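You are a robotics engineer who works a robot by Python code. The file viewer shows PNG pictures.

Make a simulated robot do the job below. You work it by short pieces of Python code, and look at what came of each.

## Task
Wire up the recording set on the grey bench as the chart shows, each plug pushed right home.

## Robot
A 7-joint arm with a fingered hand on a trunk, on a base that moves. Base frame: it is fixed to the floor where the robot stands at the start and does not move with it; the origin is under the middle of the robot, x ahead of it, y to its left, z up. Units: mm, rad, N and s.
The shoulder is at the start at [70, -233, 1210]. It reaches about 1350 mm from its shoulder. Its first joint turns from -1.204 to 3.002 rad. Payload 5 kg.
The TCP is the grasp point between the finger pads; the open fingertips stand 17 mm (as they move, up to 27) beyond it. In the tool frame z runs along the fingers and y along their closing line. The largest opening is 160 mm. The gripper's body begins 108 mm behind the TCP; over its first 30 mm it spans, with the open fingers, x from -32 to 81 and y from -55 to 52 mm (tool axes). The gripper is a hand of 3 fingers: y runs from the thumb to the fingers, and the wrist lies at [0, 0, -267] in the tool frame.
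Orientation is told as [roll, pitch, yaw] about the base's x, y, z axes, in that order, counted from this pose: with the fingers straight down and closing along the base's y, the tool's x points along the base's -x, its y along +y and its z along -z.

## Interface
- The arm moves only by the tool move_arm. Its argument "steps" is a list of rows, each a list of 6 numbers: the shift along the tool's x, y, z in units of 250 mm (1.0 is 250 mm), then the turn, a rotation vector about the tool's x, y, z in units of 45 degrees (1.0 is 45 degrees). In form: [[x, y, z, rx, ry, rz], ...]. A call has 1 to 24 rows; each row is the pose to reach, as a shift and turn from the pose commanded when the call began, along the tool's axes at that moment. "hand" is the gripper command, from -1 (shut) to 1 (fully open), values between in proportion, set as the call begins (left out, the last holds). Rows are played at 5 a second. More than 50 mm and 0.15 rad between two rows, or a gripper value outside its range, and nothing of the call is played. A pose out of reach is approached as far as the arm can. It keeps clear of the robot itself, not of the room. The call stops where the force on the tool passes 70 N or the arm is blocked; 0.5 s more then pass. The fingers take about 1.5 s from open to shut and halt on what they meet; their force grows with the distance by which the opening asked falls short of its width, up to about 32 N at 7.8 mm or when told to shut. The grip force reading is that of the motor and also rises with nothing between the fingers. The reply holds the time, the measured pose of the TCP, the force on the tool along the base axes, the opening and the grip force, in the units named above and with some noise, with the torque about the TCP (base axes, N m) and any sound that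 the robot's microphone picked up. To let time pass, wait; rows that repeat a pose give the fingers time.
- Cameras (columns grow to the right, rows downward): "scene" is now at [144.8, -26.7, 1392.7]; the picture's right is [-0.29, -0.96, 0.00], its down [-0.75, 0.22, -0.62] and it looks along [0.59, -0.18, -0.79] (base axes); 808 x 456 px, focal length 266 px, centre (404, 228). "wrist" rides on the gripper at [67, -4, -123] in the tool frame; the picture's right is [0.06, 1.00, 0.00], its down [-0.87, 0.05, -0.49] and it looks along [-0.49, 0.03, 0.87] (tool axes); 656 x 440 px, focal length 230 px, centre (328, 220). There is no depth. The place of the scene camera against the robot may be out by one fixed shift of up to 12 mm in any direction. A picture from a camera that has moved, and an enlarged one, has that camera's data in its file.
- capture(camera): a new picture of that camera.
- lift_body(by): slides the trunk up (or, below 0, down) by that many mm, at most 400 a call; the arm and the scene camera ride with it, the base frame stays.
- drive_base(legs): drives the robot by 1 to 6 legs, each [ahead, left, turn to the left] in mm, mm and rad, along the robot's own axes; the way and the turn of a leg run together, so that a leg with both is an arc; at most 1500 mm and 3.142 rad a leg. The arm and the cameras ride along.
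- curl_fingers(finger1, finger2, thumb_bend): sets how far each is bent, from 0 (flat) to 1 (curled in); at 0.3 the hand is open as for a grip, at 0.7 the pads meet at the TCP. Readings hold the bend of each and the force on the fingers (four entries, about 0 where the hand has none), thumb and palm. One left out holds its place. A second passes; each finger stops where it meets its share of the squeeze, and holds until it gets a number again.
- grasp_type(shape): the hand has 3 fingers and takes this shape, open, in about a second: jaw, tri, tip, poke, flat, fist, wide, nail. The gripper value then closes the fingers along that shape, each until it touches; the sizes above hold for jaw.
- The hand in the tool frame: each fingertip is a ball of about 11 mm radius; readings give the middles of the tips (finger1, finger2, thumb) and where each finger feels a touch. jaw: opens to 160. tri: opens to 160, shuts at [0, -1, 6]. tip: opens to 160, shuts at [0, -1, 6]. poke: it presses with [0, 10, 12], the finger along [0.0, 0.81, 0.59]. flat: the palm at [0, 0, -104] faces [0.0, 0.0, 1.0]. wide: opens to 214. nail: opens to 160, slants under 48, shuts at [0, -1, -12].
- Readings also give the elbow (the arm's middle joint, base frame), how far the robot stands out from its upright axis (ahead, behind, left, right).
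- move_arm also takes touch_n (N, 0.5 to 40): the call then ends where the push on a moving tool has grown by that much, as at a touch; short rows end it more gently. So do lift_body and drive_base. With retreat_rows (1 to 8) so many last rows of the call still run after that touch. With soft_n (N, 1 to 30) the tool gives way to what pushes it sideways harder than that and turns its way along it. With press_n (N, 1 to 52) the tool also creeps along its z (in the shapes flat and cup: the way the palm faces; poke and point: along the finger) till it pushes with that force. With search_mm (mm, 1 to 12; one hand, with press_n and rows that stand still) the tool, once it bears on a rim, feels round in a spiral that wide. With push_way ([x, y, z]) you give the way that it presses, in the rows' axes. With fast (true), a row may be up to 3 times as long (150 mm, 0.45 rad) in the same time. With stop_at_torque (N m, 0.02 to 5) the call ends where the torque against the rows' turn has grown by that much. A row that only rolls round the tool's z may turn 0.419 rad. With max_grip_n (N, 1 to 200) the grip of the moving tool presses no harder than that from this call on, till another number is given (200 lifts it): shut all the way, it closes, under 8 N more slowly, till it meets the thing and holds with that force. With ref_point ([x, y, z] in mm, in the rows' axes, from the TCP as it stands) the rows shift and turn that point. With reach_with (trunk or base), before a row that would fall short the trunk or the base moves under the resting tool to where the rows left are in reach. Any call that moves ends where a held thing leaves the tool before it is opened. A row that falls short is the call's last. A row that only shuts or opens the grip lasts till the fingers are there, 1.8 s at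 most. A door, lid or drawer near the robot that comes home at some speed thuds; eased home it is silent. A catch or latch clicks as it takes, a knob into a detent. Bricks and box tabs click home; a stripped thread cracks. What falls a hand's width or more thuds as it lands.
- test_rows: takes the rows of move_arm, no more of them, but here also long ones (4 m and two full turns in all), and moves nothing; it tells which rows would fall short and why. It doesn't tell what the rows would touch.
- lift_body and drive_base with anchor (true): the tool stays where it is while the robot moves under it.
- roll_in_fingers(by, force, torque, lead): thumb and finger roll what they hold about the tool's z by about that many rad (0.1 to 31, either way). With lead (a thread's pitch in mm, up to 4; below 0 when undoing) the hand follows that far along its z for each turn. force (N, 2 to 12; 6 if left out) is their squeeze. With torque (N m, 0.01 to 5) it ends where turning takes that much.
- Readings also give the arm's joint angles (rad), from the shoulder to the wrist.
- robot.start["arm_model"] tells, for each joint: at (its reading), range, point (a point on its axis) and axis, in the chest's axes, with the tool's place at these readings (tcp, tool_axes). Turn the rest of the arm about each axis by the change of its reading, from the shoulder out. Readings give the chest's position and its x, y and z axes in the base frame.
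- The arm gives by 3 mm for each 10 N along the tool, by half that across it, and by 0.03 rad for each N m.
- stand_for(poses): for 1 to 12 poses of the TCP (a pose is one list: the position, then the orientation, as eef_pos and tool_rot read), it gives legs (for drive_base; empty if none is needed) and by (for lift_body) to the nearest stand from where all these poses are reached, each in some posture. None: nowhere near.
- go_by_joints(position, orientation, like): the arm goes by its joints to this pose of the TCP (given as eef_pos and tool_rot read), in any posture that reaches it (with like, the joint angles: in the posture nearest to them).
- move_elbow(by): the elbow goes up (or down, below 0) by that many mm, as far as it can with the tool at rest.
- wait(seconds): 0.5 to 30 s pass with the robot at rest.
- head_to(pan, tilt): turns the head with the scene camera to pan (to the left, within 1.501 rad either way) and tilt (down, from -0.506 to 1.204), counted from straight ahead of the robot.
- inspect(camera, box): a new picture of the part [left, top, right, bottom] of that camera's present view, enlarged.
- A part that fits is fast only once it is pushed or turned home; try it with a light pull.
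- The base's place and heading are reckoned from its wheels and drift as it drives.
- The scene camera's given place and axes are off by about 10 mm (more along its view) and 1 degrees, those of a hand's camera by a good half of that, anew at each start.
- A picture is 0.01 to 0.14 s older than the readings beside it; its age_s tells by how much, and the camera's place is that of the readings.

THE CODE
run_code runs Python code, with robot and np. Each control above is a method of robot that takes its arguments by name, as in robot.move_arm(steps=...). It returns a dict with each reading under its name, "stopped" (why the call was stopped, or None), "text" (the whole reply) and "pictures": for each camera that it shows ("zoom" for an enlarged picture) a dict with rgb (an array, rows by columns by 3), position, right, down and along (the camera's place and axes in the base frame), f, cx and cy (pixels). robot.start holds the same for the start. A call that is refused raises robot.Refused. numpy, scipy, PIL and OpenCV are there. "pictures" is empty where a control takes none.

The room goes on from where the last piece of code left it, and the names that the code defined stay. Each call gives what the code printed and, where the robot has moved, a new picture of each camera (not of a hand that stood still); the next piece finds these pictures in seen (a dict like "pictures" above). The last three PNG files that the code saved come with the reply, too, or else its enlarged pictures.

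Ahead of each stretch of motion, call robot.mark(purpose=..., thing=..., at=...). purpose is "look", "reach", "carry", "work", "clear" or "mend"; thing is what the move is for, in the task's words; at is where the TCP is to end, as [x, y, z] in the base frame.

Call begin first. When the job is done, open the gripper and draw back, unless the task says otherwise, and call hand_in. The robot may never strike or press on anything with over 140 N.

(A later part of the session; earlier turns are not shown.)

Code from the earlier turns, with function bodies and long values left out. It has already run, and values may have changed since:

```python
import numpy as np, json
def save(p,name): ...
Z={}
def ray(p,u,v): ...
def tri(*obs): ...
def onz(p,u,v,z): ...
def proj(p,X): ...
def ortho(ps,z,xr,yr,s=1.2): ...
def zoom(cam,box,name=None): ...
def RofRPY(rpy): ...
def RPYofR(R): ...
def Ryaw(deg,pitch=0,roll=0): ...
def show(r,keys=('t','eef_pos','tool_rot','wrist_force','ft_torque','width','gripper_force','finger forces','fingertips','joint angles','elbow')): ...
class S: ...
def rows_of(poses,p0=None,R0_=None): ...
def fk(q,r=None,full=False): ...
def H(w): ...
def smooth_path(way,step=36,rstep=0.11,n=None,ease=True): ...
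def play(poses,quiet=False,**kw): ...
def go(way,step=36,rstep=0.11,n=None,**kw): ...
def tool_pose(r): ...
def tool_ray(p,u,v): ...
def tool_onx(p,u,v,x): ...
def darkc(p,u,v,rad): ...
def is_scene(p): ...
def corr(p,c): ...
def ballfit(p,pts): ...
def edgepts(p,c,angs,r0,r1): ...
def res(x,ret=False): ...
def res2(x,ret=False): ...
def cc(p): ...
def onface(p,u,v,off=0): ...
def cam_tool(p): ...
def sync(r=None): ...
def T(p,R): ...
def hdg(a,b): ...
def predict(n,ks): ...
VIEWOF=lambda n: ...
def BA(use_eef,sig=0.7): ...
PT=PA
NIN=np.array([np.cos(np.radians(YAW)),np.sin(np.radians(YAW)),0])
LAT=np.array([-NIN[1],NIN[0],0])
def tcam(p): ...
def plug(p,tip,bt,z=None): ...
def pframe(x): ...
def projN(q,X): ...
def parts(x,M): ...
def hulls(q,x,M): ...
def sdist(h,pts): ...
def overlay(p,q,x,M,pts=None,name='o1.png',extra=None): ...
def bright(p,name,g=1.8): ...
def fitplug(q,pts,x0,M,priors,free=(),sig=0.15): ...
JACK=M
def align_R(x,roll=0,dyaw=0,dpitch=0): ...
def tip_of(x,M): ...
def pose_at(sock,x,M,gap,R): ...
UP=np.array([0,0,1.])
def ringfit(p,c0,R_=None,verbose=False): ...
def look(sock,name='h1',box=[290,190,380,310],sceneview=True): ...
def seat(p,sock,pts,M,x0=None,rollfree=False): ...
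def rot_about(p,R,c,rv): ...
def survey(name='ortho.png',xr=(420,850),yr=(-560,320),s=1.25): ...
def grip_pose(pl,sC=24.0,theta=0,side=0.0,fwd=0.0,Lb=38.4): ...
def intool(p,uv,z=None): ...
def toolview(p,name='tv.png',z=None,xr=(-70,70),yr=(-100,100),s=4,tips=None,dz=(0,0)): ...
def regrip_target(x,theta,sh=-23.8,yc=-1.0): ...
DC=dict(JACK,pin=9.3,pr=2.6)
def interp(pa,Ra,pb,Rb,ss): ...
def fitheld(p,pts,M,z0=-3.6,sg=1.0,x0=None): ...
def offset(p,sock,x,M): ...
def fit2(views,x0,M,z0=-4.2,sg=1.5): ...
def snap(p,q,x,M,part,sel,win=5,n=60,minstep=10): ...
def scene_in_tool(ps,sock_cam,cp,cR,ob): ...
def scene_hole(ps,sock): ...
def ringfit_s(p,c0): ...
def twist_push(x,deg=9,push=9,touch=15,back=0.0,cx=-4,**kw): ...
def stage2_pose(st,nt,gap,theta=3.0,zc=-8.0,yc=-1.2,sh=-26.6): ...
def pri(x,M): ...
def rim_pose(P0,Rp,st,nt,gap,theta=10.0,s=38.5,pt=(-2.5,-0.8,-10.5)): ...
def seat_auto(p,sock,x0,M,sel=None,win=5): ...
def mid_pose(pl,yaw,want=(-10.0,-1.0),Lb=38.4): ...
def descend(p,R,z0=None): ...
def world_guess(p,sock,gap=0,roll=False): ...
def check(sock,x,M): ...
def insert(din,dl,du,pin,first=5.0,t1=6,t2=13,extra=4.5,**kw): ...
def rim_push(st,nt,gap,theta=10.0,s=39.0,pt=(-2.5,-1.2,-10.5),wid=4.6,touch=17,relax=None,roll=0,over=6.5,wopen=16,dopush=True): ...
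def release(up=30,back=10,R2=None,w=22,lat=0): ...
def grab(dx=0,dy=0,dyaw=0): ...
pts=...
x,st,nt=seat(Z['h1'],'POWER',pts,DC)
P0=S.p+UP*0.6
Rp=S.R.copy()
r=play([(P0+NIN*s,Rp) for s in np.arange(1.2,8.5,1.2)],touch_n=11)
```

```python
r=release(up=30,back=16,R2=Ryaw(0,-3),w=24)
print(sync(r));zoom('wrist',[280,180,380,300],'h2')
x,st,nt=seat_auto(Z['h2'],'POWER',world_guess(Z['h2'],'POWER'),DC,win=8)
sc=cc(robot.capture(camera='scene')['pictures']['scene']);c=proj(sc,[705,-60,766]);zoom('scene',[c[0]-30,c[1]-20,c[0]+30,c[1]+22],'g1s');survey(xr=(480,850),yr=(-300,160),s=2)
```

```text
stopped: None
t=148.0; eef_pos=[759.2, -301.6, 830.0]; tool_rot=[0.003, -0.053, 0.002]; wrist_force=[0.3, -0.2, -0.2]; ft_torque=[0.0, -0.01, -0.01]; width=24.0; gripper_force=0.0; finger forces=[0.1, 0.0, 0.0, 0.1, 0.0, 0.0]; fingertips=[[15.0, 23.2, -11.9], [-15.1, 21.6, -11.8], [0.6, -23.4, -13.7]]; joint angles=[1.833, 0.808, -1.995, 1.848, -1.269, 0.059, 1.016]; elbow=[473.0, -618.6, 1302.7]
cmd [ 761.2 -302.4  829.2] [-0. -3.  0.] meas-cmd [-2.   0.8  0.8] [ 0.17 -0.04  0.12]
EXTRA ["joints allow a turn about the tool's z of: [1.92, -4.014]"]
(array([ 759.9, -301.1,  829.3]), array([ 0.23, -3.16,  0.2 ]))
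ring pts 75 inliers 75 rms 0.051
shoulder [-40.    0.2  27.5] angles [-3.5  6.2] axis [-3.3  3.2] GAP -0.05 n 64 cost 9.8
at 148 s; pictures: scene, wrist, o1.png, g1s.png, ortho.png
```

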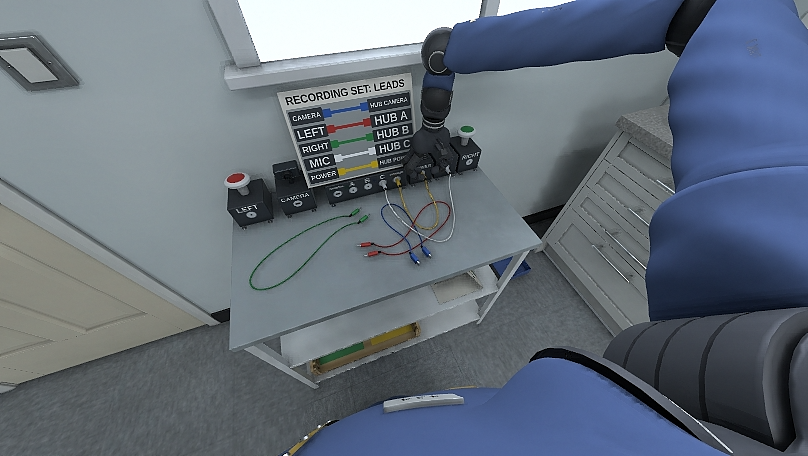

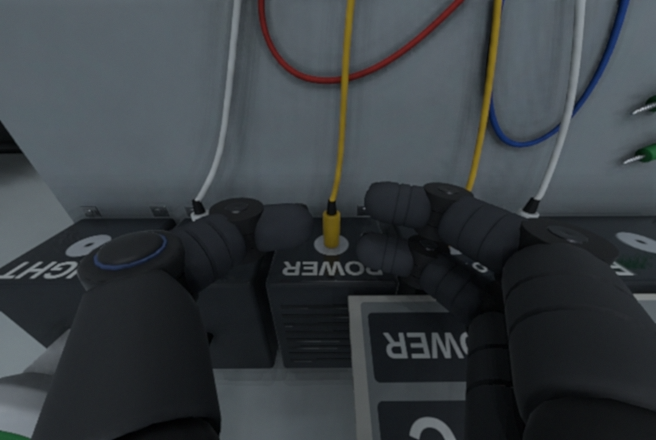

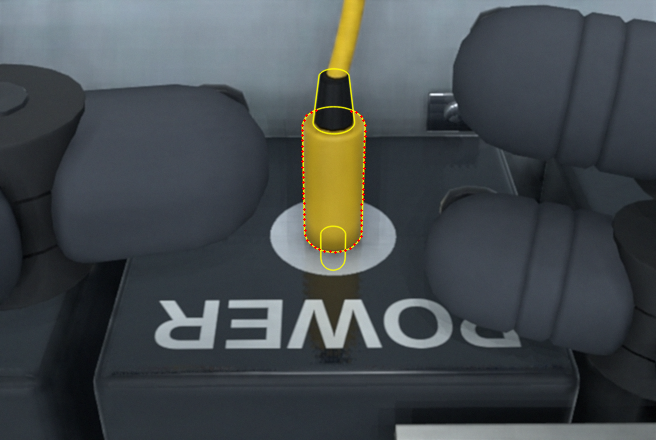

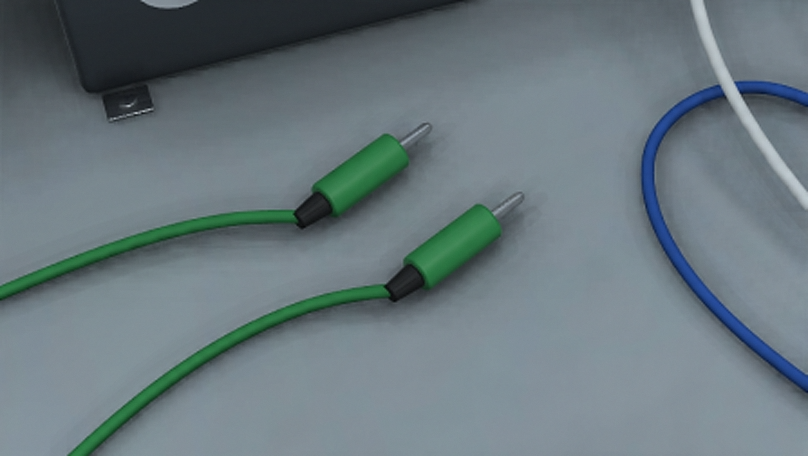

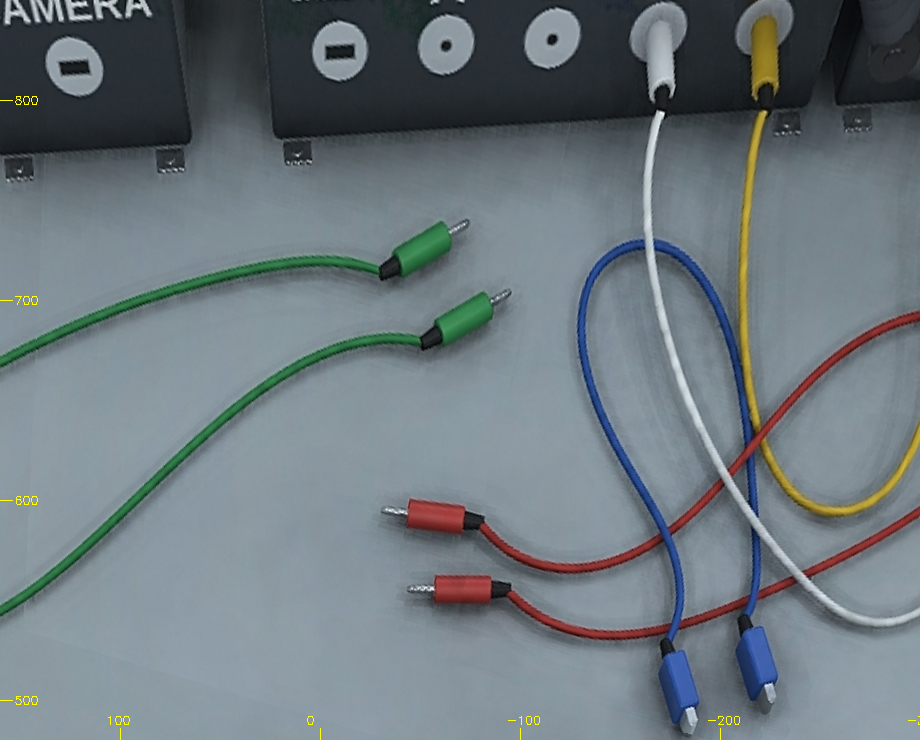

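```python
g1_=plug(Z['g1s'],(431,125),(297,218));g2_=plug(Z['g1s'],(523,194),(390,293))
G,Rg=mid_pose(g2_,hdg(*g2_)+2,(-10.5,17.5));print(G)
S.thing='green lead plug'
robot.mark(purpose='reach',thing=S.thing,at=[float(G[0]),float(G[1]),762])
way=[T([722,-255,836],Ryaw(-12)),T([682,-135,826],Ryaw(-48)),T([G[0],G[1],788],Rg)]
print(robot.test_rows(steps=rows_of(smooth_path(way,30)))['text'])
r=go(way,step=30,hand=H(50))
print(sync(r));zoom('wrist',[215,110,485,290],'g1');bright(Z['g1'],'g1.png',1.5);toolview(Z['g1'])
```

```text
tip [738.6 -74.7 766. ] boot [713.5 -30.  766. ] len 51.3 hdg -60.7
tip [703.9 -95.3 766. ] boot [678.  -50.7 766. ] len 51.6 hdg -59.9
[669.74881312 -72.04777203 766.        ]
every row is in reach
fingertips at the last pose, as now bent (base frame): [[682.0, -48.0, 800.0], [697.0, -74.0, 800.0], [650.0, -85.0, 801.0]]
stopped: None
t=150.7; eef_pos=[668.1, -72.9, 787.3]; tool_rot=[-0.007, 0.003, -1.014]; wrist_force=[-0.7, -0.4, 1.4]; ft_torque=[0.01, -0.01, 0.01]; width=49.3; gripper_force=0.0; finger forces=[0.0, 0.0, 0.1, 0.0, 0.0, 0.0]; fingertips=[[14.9, 34.9, -10.1], [-15.4, 35.0, -10.0], [-0.1, -36.6, -10.5]]; joint angles=[1.766, 0.476, -1.974, 1.97, -1.222, 0.042, 2.48]; elbow=[578.2, -460.6, 1297.3]
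cmd [671.1 -73.3 787.9] [ -0.25  -0.11 -58.06] meas-cmd [-3.   0.4 -0.6] [ 0.16  0.27 -0.03]
EXTRA ["joints allow a turn about the tool's z of: [0.524, -5.585]"]
(array([669.7, -73.8, 786.3]), array([ -0.38,   0.06, -58.06]))
at 151 s; pictures: scene, wrist, g1.png, tv.png
```

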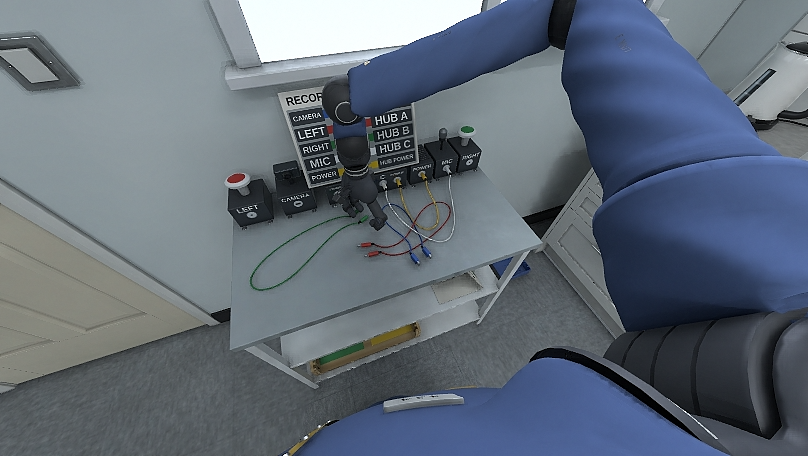

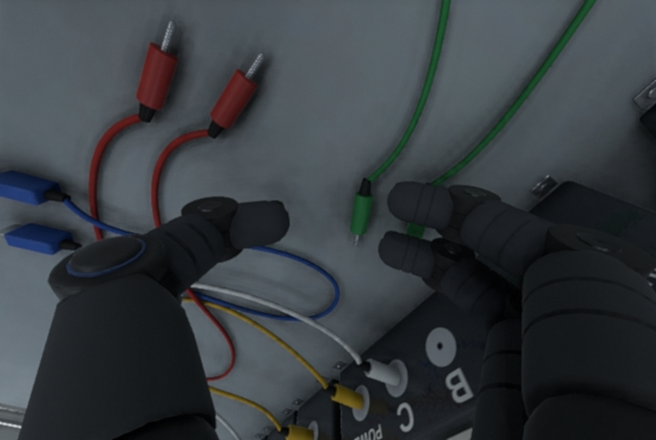

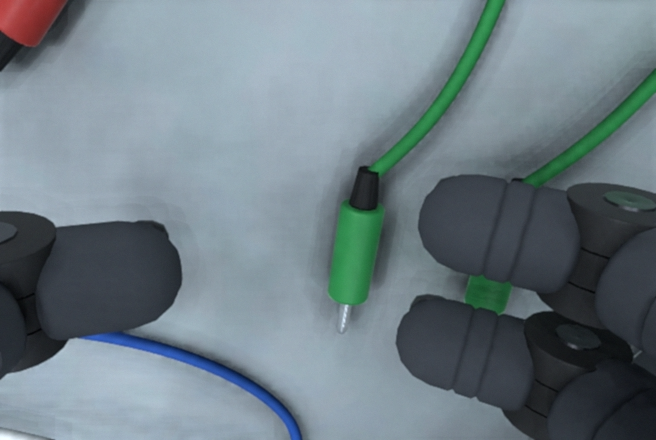

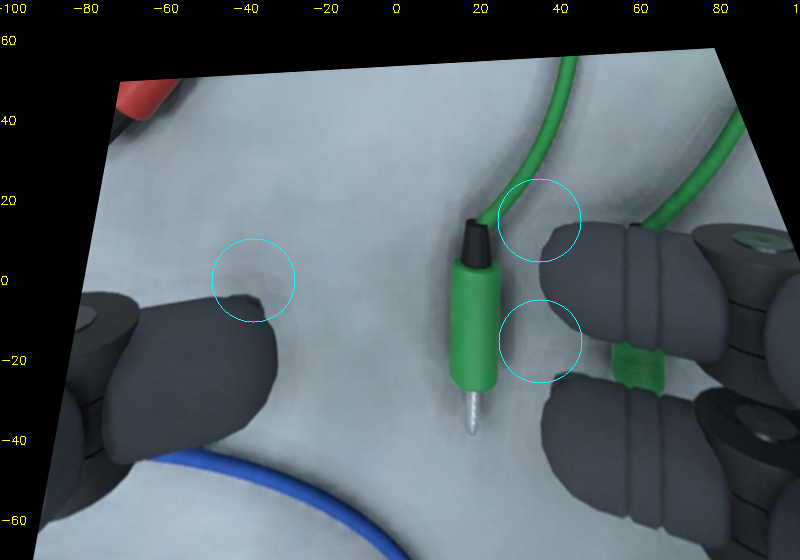

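```python
Rg=S.R.copy();ty=Rg[:,1];tx=Rg[:,0];P0=S.p+ty*1.6-tx*1.0
robot.mark(purpose='reach',thing=S.thing,at=[float(v) for v in P0-ty*9]if False else [float((P0-ty*9)[0]),float((P0-ty*9)[1]),760])
r=play([(np.r_[P0[:2],z],Rg) for z in (782,776,771,767.5,765.2)],touch_n=4)
P0=S.p.copy();dz=761.2-P0[2]
r=play([(P0-ty*a+[0,0,b*dz],Rg) for a,b in ((3,0),(6,.3),(8,.8),(9,1),(9,1))],hand=H(24))
print(sync(r));zoom('wrist',[255,150,425,300],'g1');bright(Z['g1'],'g1.png',1.5);toolview(Z['g1'])
```

```text
stopped: None
t=152.3; eef_pos=[671.7, -73.3, 765.5]; tool_rot=[-0.005, 0.006, -1.013]; wrist_force=[-0.7, -0.7, 0.0]; ft_torque=[0.01, 0.02, -0.03]; width=49.3; gripper_force=0.1; finger forces=[0.0, 0.0, 0.0, 0.0, 0.1, 0.0]; fingertips=[[14.9, 34.9, -10.1], [-15.4, 35.0, -10.0], [-0.1, -36.6, -10.5]]; joint angles=[1.733, 0.473, -1.983, 1.951, -1.208, 0.014, 2.464]; elbow=[582.1, -457.6, 1283.3]
cmd [673.  -73.3 765.2] [ -0.25  -0.11 -58.06] meas-cmd [-1.3  0.   0.3] [0.37 0.27 0.02]
EXTRA ["joints allow a turn about the tool's z of: [0.524, -5.585]"]
stopped: None
t=153.8; eef_pos=[664.8, -76.7, 761.3]; tool_rot=[-0.005, 0.006, -1.013]; wrist_force=[-1.3, 0.4, 0.0]; ft_torque=[0.0, 0.02, 0.01]; width=21.4; gripper_force=0.0; finger forces=[0.1, 0.0, 0.0, 0.0, 0.1, 0.0]; fingertips=[[15.1, 21.8, -11.6], [-14.7, 21.7, -12.8], [-0.3, -24.4, -13.4]]; joint angles=[1.728, 0.482, -1.984, 1.97, -1.206, 0.002, 2.47]; elbow=[581.9, -466.4, 1278.9]
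cmd [665.3 -78.1 761.2] [ -0.25  -0.11 -58.06] meas-cmd [-0.5  1.4  0.1] [0.37 0.27 0.02]
EXTRA ["joints allow a turn about the tool's z of: [0.524, -5.585]"]
(array([664.3, -78. , 761. ]), array([ -0.35,   0.17, -57.94]))
at 154 s; pictures: scene, wrist, g1.png, tv.png
```

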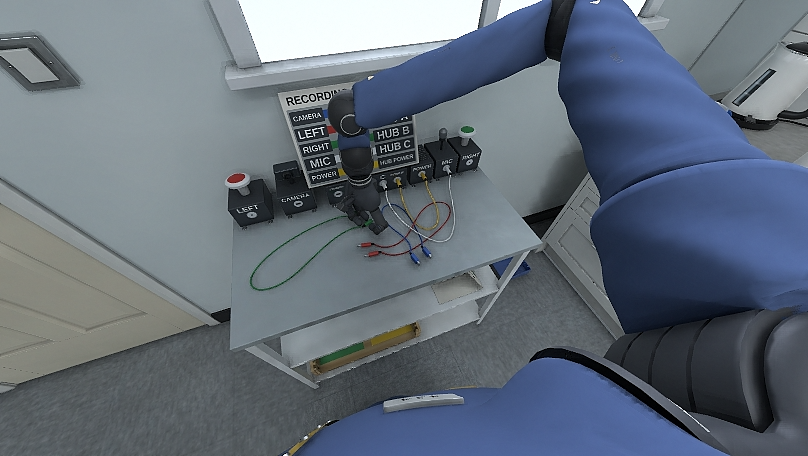

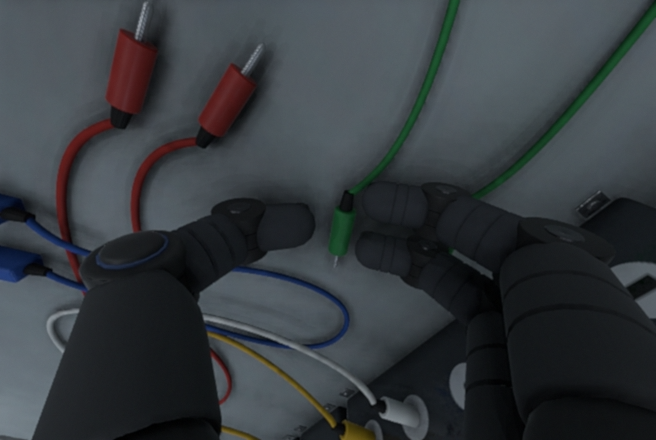

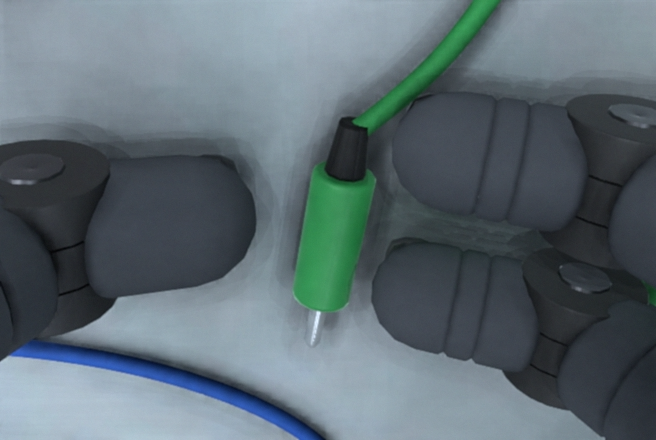

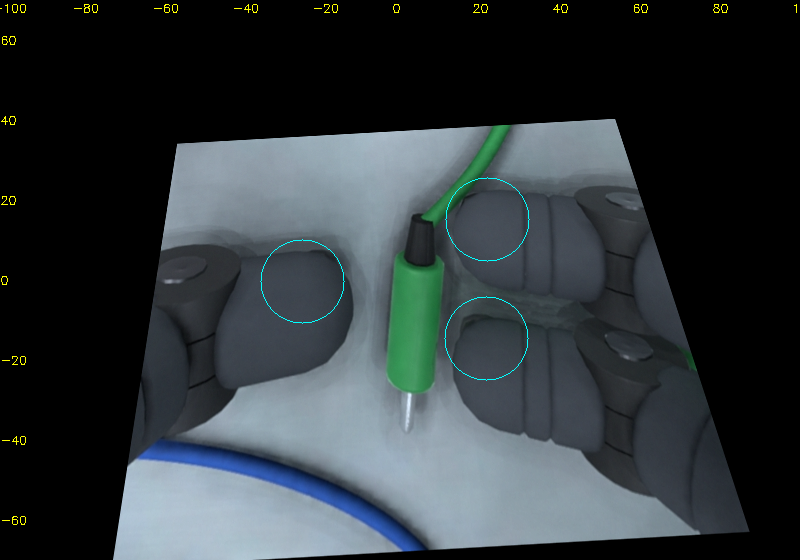

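```python
def press_shut(p=None,R=None):
    p=S.p if p is None else p;R=S.R if R is None else R
    r=play(interp(S.p,S.R,p,R,(.5,1,1)),press_n=3)
    return play([(S.p,S.R)]*6,hand=-1,max_grip_n=5,press_n=3)
r=press_shut(S.p+S.R[:,1]*1.5)
print(sync(r));zoom('wrist',[285,165,395,290],'h1');bright(Z['h1'],'h1.png',1.5)
```

```text
stopped: None
t=154.6; eef_pos=[666.0, -76.3, 757.8]; tool_rot=[-0.005, 0.006, -1.013]; wrist_force=[0.7, -0.2, 2.0]; ft_torque=[0.01, -0.04, -0.01]; width=24.1; gripper_force=0.2; finger forces=[0.0, 0.8, 0.0, 0.0, 0.4, 0.0]; fingertips=[[15.1, 21.8, -11.6], [-14.7, 21.7, -12.8], [-0.3, -24.4, -13.4]]; joint angles=[1.724, 0.48, -1.986, 1.963, -1.204, 0.0, 2.466]; elbow=[579.3, -463.6, 1274.7]
cmd [666.  -76.3 757.8] [ -0.29   0.34 -58.04] meas-cmd [0. 0. 0.] [0. 0. 0.]
EXTRA ['touch: [-, [-18.2, 20.0, -0.9], [0.5, -23.9, -1.1]]', "joints allow a turn about the tool's z of: [0.524, -5.585]"]
stopped: None
t=156.4; eef_pos=[666.3, -76.3, 757.8]; tool_rot=[-0.005, 0.006, -1.013]; wrist_force=[-0.8, 1.2, 1.2]; ft_torque=[-0.01, -0.03, -0.02]; width=4.9; gripper_force=5.2; finger forces=[1.1, 2.3, 0.1, 0.1, 4.8, 0.1]; fingertips=[[14.8, 6.4, -12.0], [-14.3, 13.8, -12.1], [-0.4, -18.7, -13.0]]; joint angles=[1.724, 0.48, -1.984, 1.963, -1.204, 0.0, 2.466]; elbow=[581.6, -459.9, 1275.7]
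cmd [666.3 -76.3 757.8] [ -0.29   0.34 -58.04] meas-cmd [0. 0. 0.] [0. 0. 0.]
EXTRA ['mean force: [0.55, 0.32, 3.53]', 'touch: [[14.1, -0.1, -6.7], [-16.3, 5.8, -8.2], [1.7, -9.6, -9.4]]', "joints allow a turn about the tool's z of: [0.524, -5.585]"]
(array([666.3, -76.5, 758. ]), array([ -0.3 ,   0.16, -57.97]))
at 157 s; pictures: scene, wrist, h1.png
```

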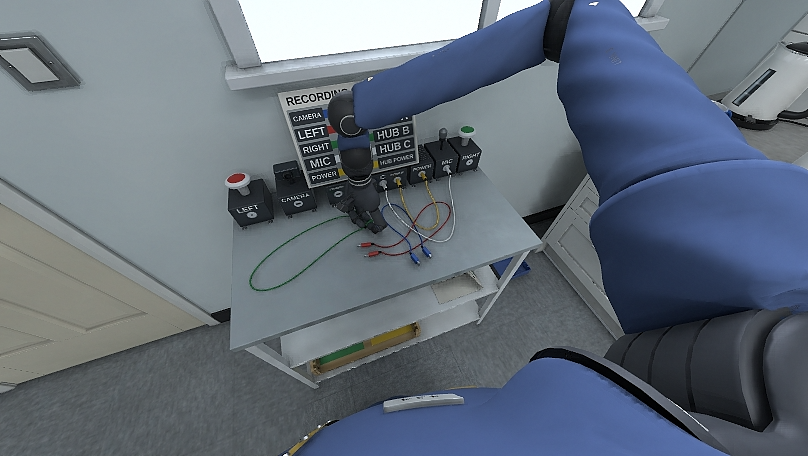

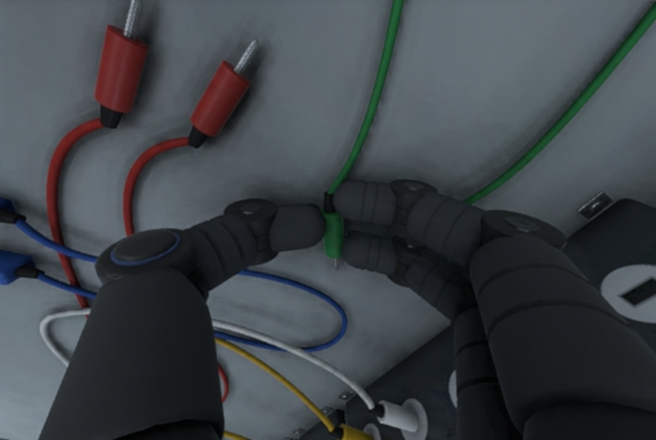

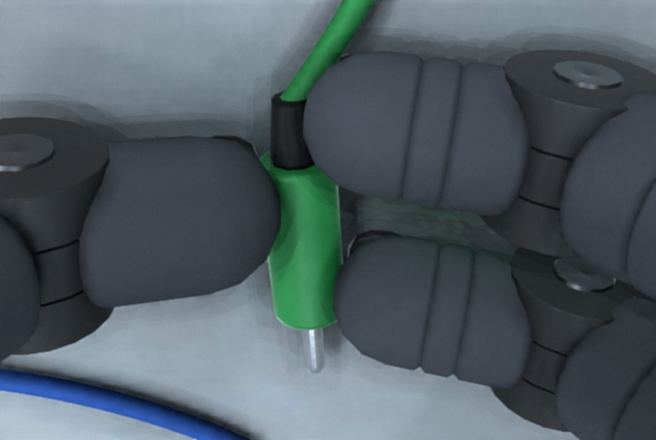

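```python
P0=S.p.copy();R0_=S.R.copy()
robot.mark(purpose='carry',thing=S.thing,at=[765,-488,798])
lift=[(P0+d,R0_) for d in ([0,0,0],[0,0,1],[0,0,7])]
S_p,S_R=S.p,S.R;S.p=lift[-1][0]
rest=smooth_path([([664,-82,795],Ryaw(-56)),([660,-150,822],Ryaw(-45)),([672,-330,826],Ryaw(-20)),([700,-450,815],Ryaw(-5)),([735,-488,801],Ryaw(0))],step=32)
S.p=S_p;print(len(rest))
r=play(lift+rest,hand=-1,max_grip_n=14)
print(sync(r));zoom('wrist',[305,190,365,275],'h1');bright(Z['h1'],'h1.png',1.7)
```

```text
16
stopped: None
t=161.3; eef_pos=[734.2, -487.4, 804.0]; tool_rot=[-0.007, -0.006, 0.0]; wrist_force=[0.1, -0.5, -0.6]; ft_torque=[-0.02, -0.02, 0.0]; width=0.7; gripper_force=13.8; finger forces=[3.2, 5.1, 0.0, 0.0, 13.0, 0.1]; fingertips=[[15.0, 6.9, -11.0], [-15.6, 11.6, -12.3], [-0.3, -15.4, -13.2]]; joint angles=[1.932, 1.007, -2.194, 1.761, -1.23, 0.113, 0.716]; elbow=[386.2, -691.8, 1307.8]
cmd [ 735. -488.  801.] [0. 0. 0.] meas-cmd [-0.8  0.6  3. ] [-0.4  -0.34 -0.  ]
EXTRA ['touch: [[14.1, -0.6, -5.3], [-19.5, 3.0, -3.9], [3.0, -7.7, -5.4]]', "joints allow a turn about the tool's z of: [2.269, -3.665]"]
(array([ 734.7, -488.5,  803.1]), array([-0.42, -0.42, -0.01]))
at 162 s; pictures: scene, wrist, h1.png
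```

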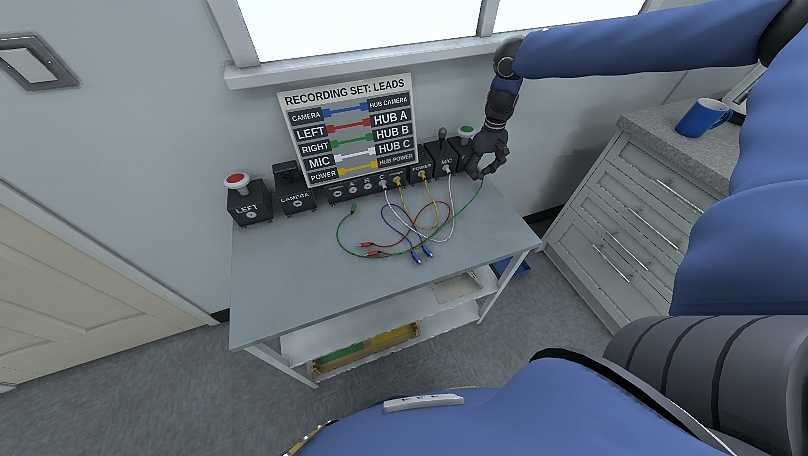

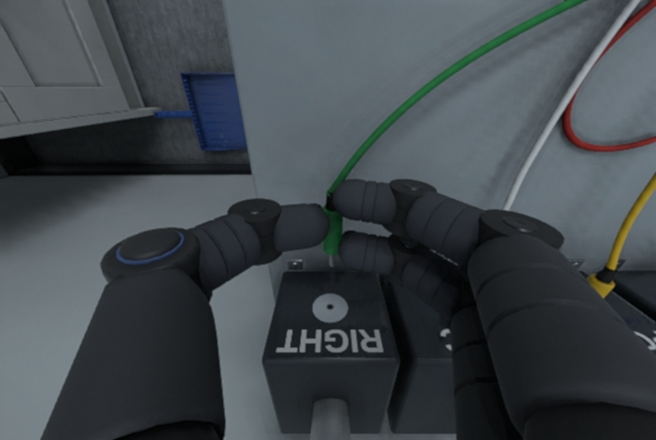

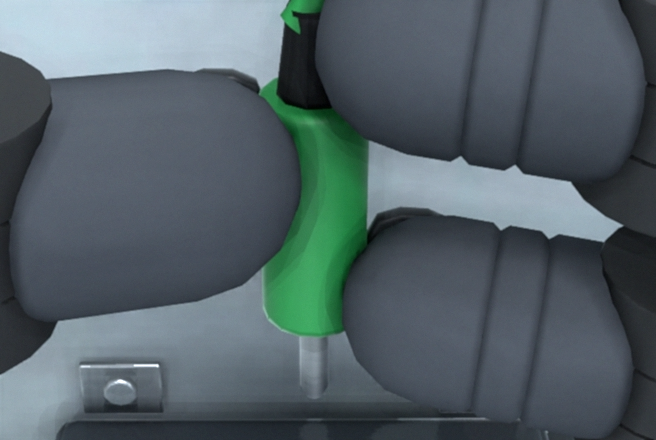

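```python
pts=dict(body=[(263,280),(264,305),(275,326),(312,336),(338,332),(367,150),(367,220),(261,90),(272,81)],pin=[(300,350),(302,385),(328,350),(327,385),(314,399)],boot=[(284,22),(278,90),(312,109),(292,106)])
XP=fitheld(Z['h1'],pts,JACK,z0=-3.6,sg=0.5)
Ri=align_R(XP)
pp,_=pose_at(PT['RIGHT'],XP,JACK,7,Ri);print(pp,np.degrees(RPYofR(Ri)))
robot.mark(purpose='carry',thing=S.thing,at=[float(v) for v in pp])
r=go([T(pp,Ri)],step=13)
print(sync(r));sk,d,qs=check('RIGHT',XP,JACK)
```

```text
shoulder [-22.1  -1.   -3.5] angles [-3.9 -0.3] tip [-35.4  -0.1  -3.6] cost 2.5
[ 771.02558898 -487.25995427  798.66475583] [-0.02156189  0.31421442 -0.38967034]
stopped: None
t=163.0; eef_pos=[771.1, -487.4, 800.0]; tool_rot=[-0.003, 0.01, -0.009]; wrist_force=[-0.4, 0.5, -0.6]; ft_torque=[0.0, 0.0, -0.02]; width=0.7; gripper_force=14.3; finger forces=[3.2, 5.1, 0.1, 0.0, 13.2, 0.1]; fingertips=[[15.0, 6.9, -11.0], [-15.6, 11.6, -12.3], [-0.3, -15.4, -13.2]]; joint angles=[1.906, 0.942, -2.194, 1.653, -1.216, 0.164, 0.688]; elbow=[412.0, -670.9, 1307.3]
cmd [ 771.3 -486.8  796.6] [ 0.39  0.74 -0.37] meas-cmd [-0.2 -0.6  3.4] [-0.56 -0.16 -0.14]
EXTRA ['touch: [[13.9, -1.1, -6.1], [-19.4, 4.0, -3.8], [3.6, -8.5, -5.4]]', "joints allow a turn about the tool's z of: [2.269, -3.665]"]
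(array([ 771.4, -486.4,  797.5]), array([ 0.04,  0.37, -0.45]))
ring pts 84 inliers 84 rms 0.071
socket - tip: in, left, up [ 6.65 -0.35  0.71] plug axis left, up (deg) [-0.1 -0. ]
at 164 s; pictures: scene, wrist, h1s.png, o1.png, o2.png
```

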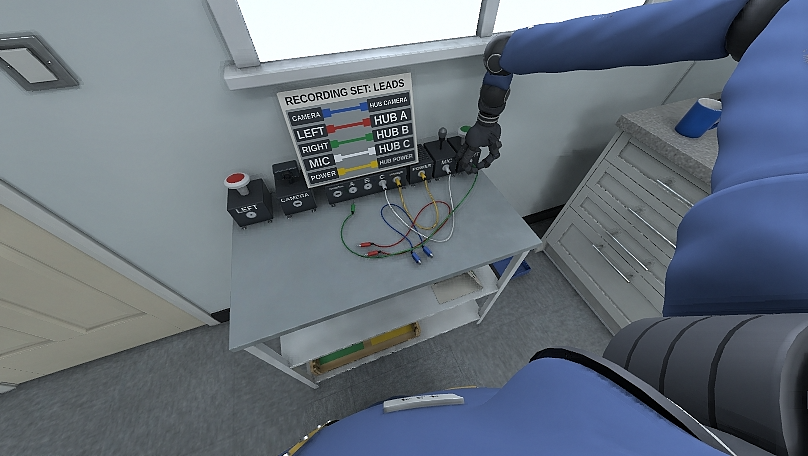

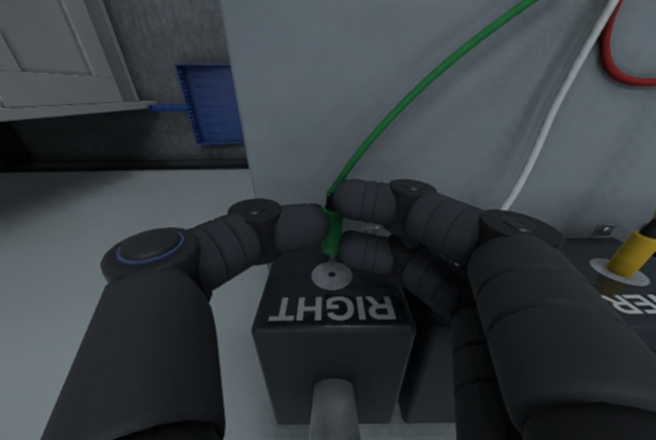

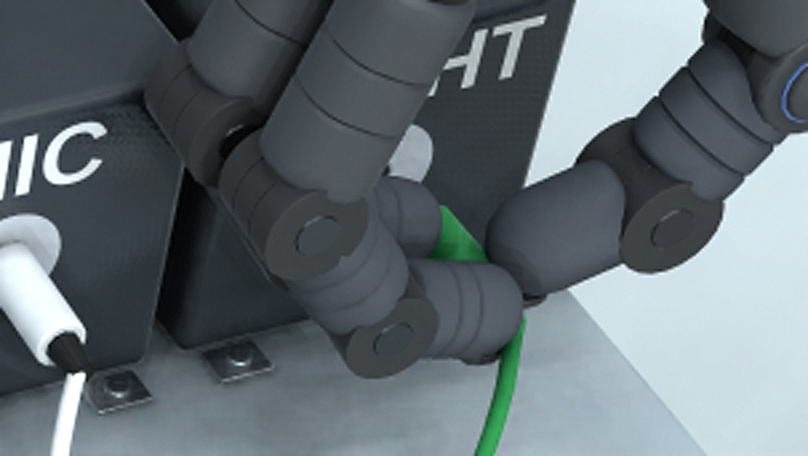

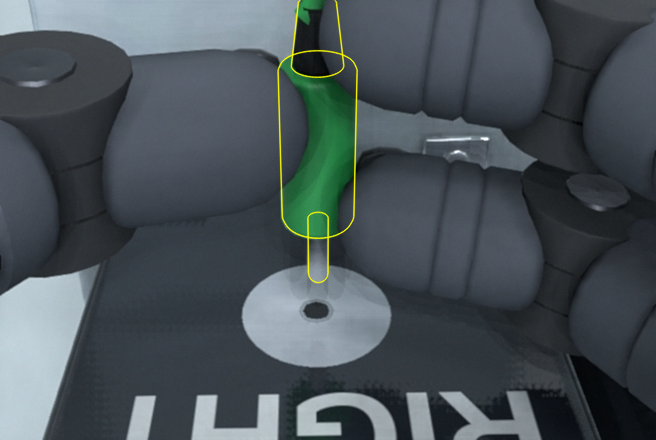

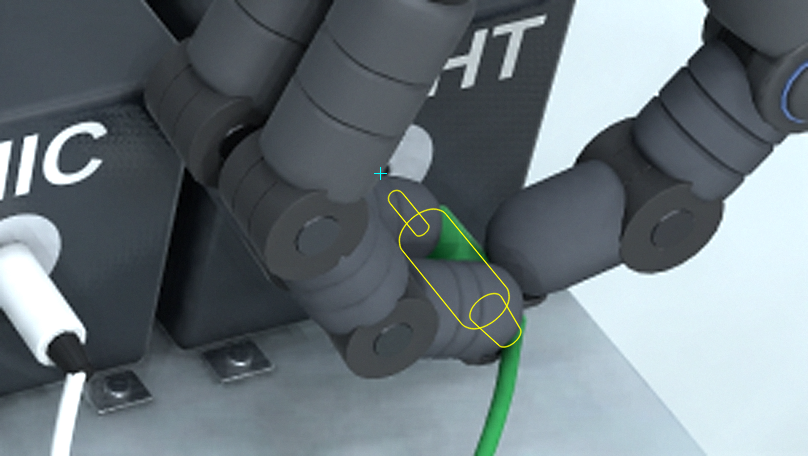

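```python
r=insert(6.65,-0.35,0.6,13.3,first=9.6,t1=6,t2=0)
print(sync(r));look('RIGHT',sceneview=False)
```

```text
stopped: stopped in row 11: the force on the tool changed by as much as was asked; the commanded pose now lies on the row's line, as far along as the tool got
t=167.2; eef_pos=[784.3, -485.9, 800.5]; tool_rot=[-0.002, 0.007, -0.003]; wrist_force=[-1.2, -1.5, -0.8]; ft_torque=[0.02, -0.03, 0.08]; width=0.4; gripper_force=13.3; finger forces=[3.0, 6.9, 0.0, 0.1, 13.7, 0.0]; fingertips=[[15.0, 6.9, -11.0], [-15.6, 11.6, -12.3], [-0.3, -15.4, -13.2]]; joint angles=[1.897, 0.925, -2.187, 1.621, -1.216, 0.173, 0.674]; elbow=[422.9, -665.1, 1308.0]
cmd [ 784.3 -485.9  800.5] [-0.11  0.4  -0.17] meas-cmd [0. 0. 0.] [0. 0. 0.]
EXTRA ['touch: [[14.4, -1.5, -5.6], [-18.8, 3.4, -3.4], [3.1, -7.9, -4.0]]', "joints allow a turn about the tool's z of: [2.269, -3.665]", "stopped in row 11: the force on the tool changed by as much as was asked; the commanded pose now lies on the row's line, as far along as the tool got"]
(array([ 785. , -485.1,  799.6]), array([-0.06,  0.27, -0.33]))
at 167 s; pictures: scene, wrist, h1.png
```

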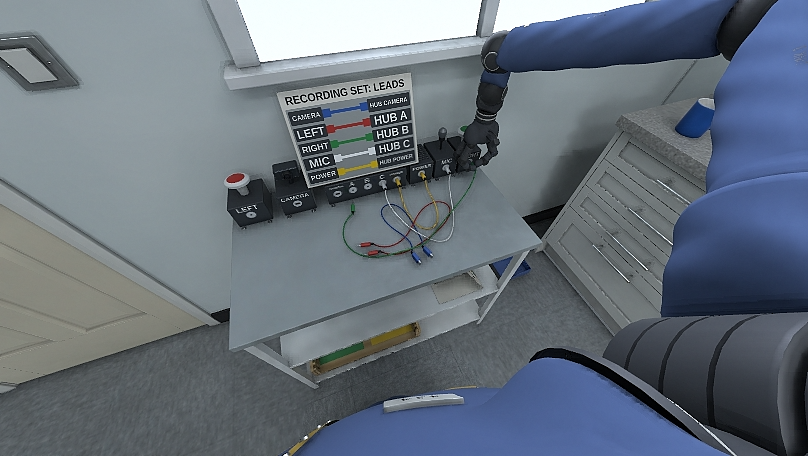

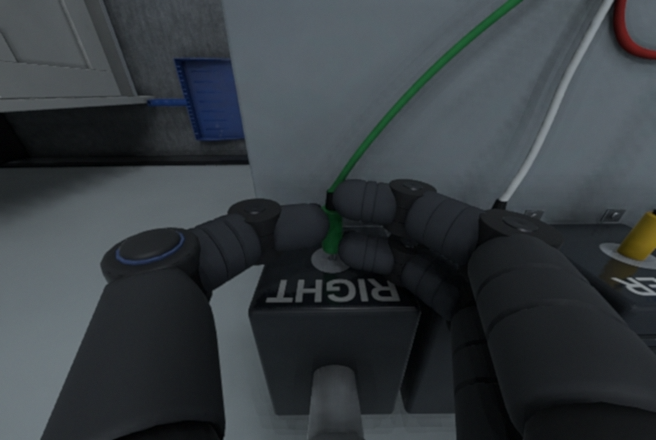

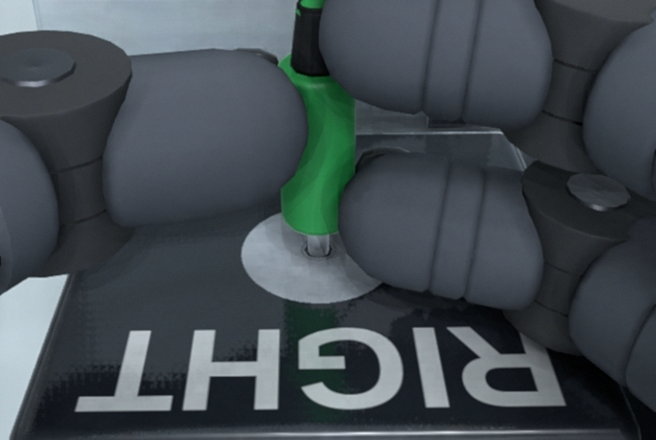

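```python
pts=dict(body=[(316,236),(292,230),(336,233),(281,205),(282,220),(356,110),(356,150),(279,65),(286,55)],pin=[(307,243),(329,243)],boot=[(294,25),(291,65),(316,76)])
x,st,nt=seat(Z['h1'],'RIGHT',pts,JACK);gap=float((st-x[:3])@nt)
print([round((st-np.array(t))@nt,1) for t in r['fingertips']])
r=rim_push(st,nt,gap,pt=(-2.5,-1.4,-6.5),dopush=False)
print(sync(r));look('RIGHT',sceneview=False)
```

```text
ring pts 50 inliers 50 rms 0.047
socket in tool [-29.1  -0.5  -3.4] shoulder [-21.6  -1.1  -3.5] angles [-4.   0.4] axis [-3.9 -0.3] GAP 7.48 cost 4.3
[np.float64(43.5), np.float64(12.6), np.float64(29.7)]
stopped: None
t=169.5; eef_pos=[762.2, -490.1, 797.5]; tool_rot=[0.002, 0.007, 0.237]; wrist_force=[-0.7, -0.1, -0.1]; ft_torque=[-0.03, 0.0, -0.01]; width=16.7; gripper_force=0.0; finger forces=[0.0, 0.0, 0.0, 0.0, 0.0, 0.0]; fingertips=[[14.9, 17.8, -11.6], [-15.3, 18.7, -12.2], [-0.2, -19.9, -13.2]]; joint angles=[1.915, 0.955, -2.206, 1.672, -1.21, 0.157, 0.447]; elbow=[405.8, -673.2, 1307.0]
cmd [ 763.8 -488.7  797.3] [-0.02  0.42 13.7 ] meas-cmd [-1.6 -1.4  0.2] [ 0.13  0.02 -0.12]
EXTRA ["joints allow a turn about the tool's z of: [2.618, -3.491]"]
(array([ 763.2, -488.8,  797. ]), array([ 0.14,  0.27, 13.55]))
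at 170 s; pictures: scene, wrist, o1.png, h1.png
```

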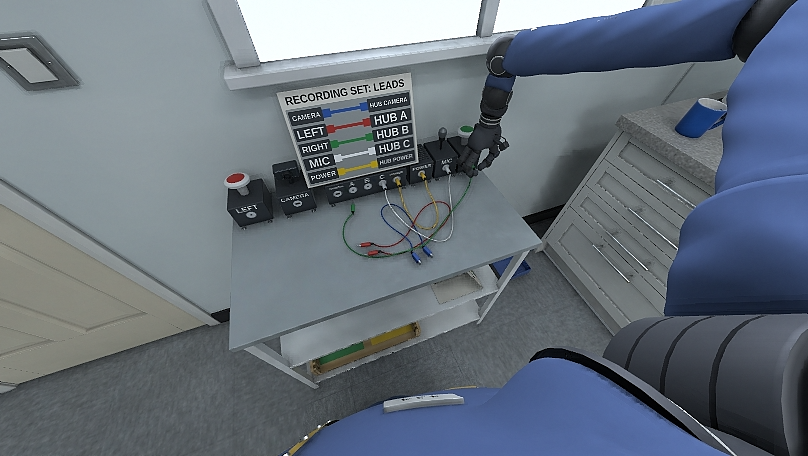

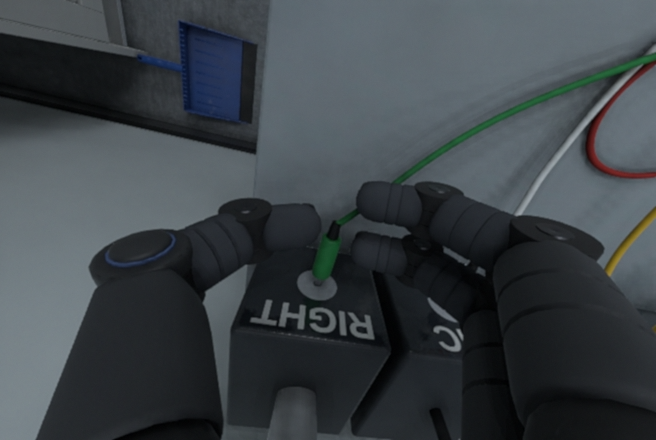

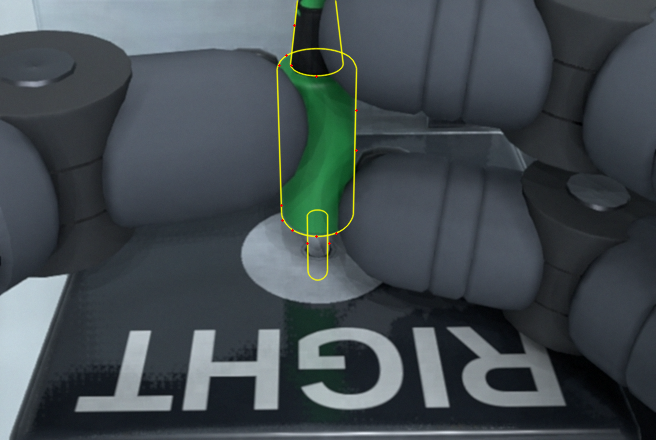

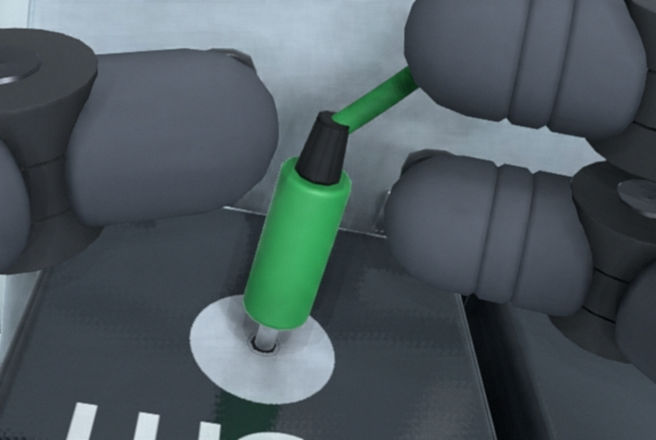

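```python
pts=dict(body=[(278,329),(252,318),(302,325),(244,300),(262,230),(281,168),(351,182),(330,255),(311,312),(290,157),(347,172)],boot=[(296,168),(318,118),(326,111),(349,135),(320,185)])
x,st,nt=seat(Z['h1'],'RIGHT',pts,JACK);gap=float((st-x[:3])@nt)
def press_home(st,nt,gap,pt=(-2.5,-1.4,-6.5),wid=4.6,touch=19,over=7.0,up=0.6,left=0.5):
    """from just behind the plug: centre on the socket's axis, close in, push"""
    s_now=float((st-np.array(pt))@nt)-gap;e=(st-nt*(gap+s_now))-np.array(pt)
    P0=S.p+S.R@e;Rp=S.R.copy();tot=s_now-35.0+gap;print('centring',e.round(1),'s',round(s_now,1),'travel',round(tot,1))
    robot.mark(purpose='work',thing=S.thing,at=[float(v) for v in P0+NIN*tot])
    ss=[0,0,0.8]+list(np.arange(2.3,tot+over,1.5))
    k=lambda a:np.clip((a-(s_now-35)-(max(gap-4,0)))/4,0,1)
    return play([(P0+NIN*a+(UP*up+LAT*left)*k(a),Rp) for a in ss],hand=H(wid),touch_n=touch)
r=press_home(st,nt,gap)
print(sync(r));look('RIGHT',sceneview=False)
```

```text
ring pts 75 inliers 75 rms 0.056
socket in tool [-48.3  -9.1  -6.7] shoulder [-39.9  -7.3  -6.2] angles [11.5 -2.8] axis [10.  -0.3] GAP 8.56 cost 7.5
centring [-0.1  0.3  0. ] s 37.8 travel 11.4
stopped: None
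t=173.2; eef_pos=[779.5, -486.3, 797.1]; tool_rot=[0.001, 0.011, 0.236]; wrist_force=[-6.9, -0.2, 0.8]; ft_torque=[-0.01, -0.03, 0.04]; width=4.5; gripper_force=0.0; finger forces=[6.9, 0.7, 0.1, 0.0, 0.2, 0.0]; fingertips=[[15.2, 14.3, -10.9], [-14.2, 12.2, -11.4], [0.1, -15.1, -13.1]]; joint angles=[1.899, 0.929, -2.197, 1.63, -1.21, 0.173, 0.433]; elbow=[421.2, -663.3, 1307.1]
cmd [ 781.1 -486.8  797.9] [-0.02  0.42 13.7 ] meas-cmd [-1.6  0.5 -0.8] [ 0.02  0.22 -0.18]
EXTRA ['touch: [[8.1, 6.4, -1.1], [-9.5, 5.6, -1.6], [-6.6, -6.2, -1.8]]', "joints allow a turn about the tool's z of: [2.618, -3.491]"]
(array([ 779.2, -487.2,  795.7]), array([ 0.12,  0.46, 13.53]))
at 173 s; pictures: scene, wrist, o1.png, h1.png
```

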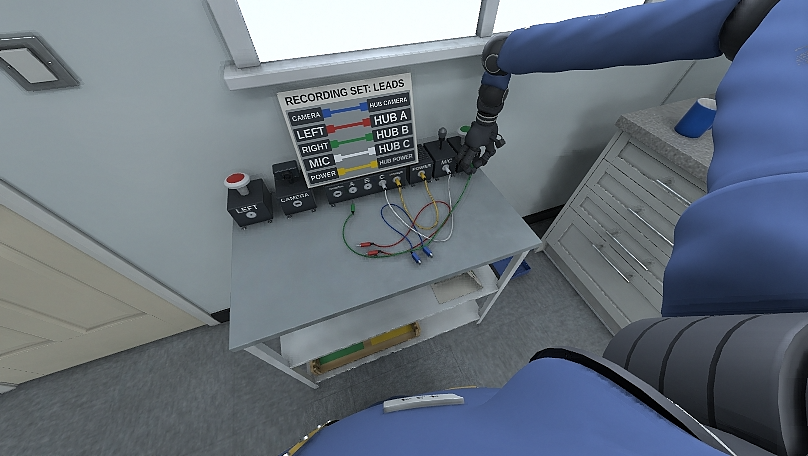

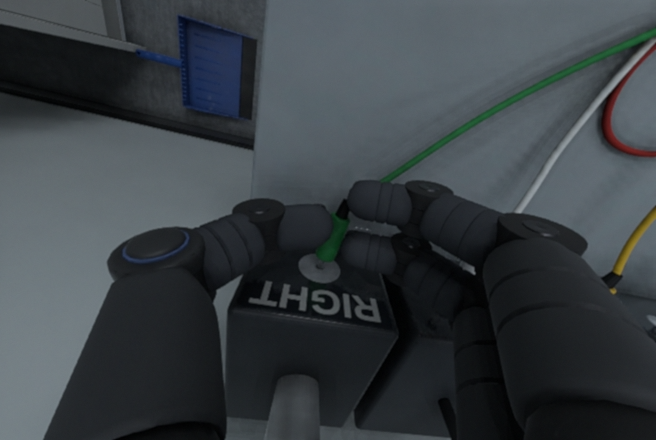

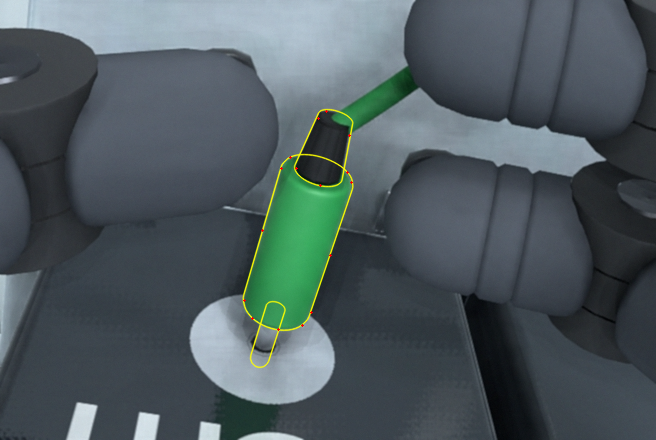

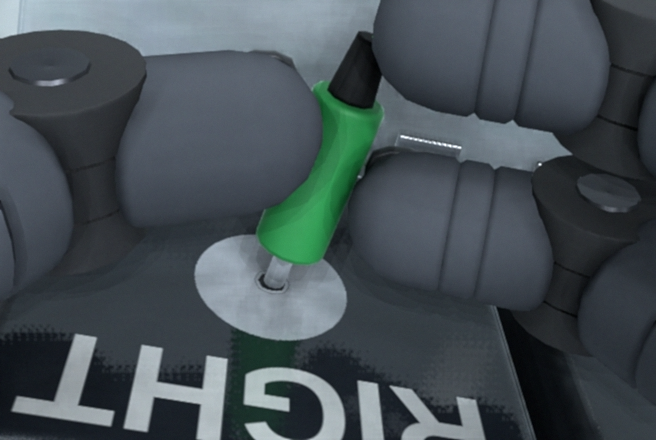

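```python
look('RIGHT')
pts=dict(body=[(292,264),(266,252),(316,261),(258,235),(266,210),(383,115),(362,175),(325,250),(313,92),(322,82),(378,103)],pin=[(268,268),(291,270)],boot=[(329,88),(355,38),(362,32),(375,100),(355,108)])
def seat_free(p,sock,pts,M,sig_ang=0.25):
    sk=ringfit(p,PT[sock],verbose=True);cp,cR=cam_tool(p);st=cR.T@(sk-cp);nt=cR.T@NIN;q=tcam(p)
    th=np.arctan2(-nt[1],-nt[0]);ph=np.arcsin(nt[2])
    def pri(x,M):
        c,u,n,w=pframe(x);t=((st-c)@nt)/(u@nt);e=c+u*t-st
        return list(e/0.35)+[(x[3]-th)/sig_ang,(x[4]-ph)/sig_ang]+([x[5]/0.1] if len(x)>5 else [])
    xi=np.r_[st-nt*6,th,ph]
    if 'hw' in M: xi=np.r_[xi,0]
    x,_,cst=fitplug(q,pts,xi,M,pri)
    print('socket in tool',st.round(1),'shoulder',x[:3].round(1),'angles',np.degrees(x[3:]).round(1),'axis',np.degrees([th,ph]).round(1),'GAP',round((st-x[:3])@nt,2),'cost',round(cst,1))
    overlay(p,q,x,M,pts);return x,st,nt
x,st,nt=seat_free(Z['h1'],'RIGHT',pts,JACK);c,u,n,w=pframe(x);print('rear',(c-28.4*u).round(1),'boot end',(c-38.4*u).round(1))
```

```text
ring pts 75 inliers 75 rms 0.056
socket in tool [-33.6  -8.2  -7. ] shoulder [-26.6  -5.7  -5.6] angles [17.2 -7.1] axis [10.  -0.5] GAP 7.29 cost 11.8
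rear [ 0.3  2.7 -2.1] boot end [ 9.7  5.6 -0.8]
at 173 s; pictures: h1.png, h1s.png, o1.png
```

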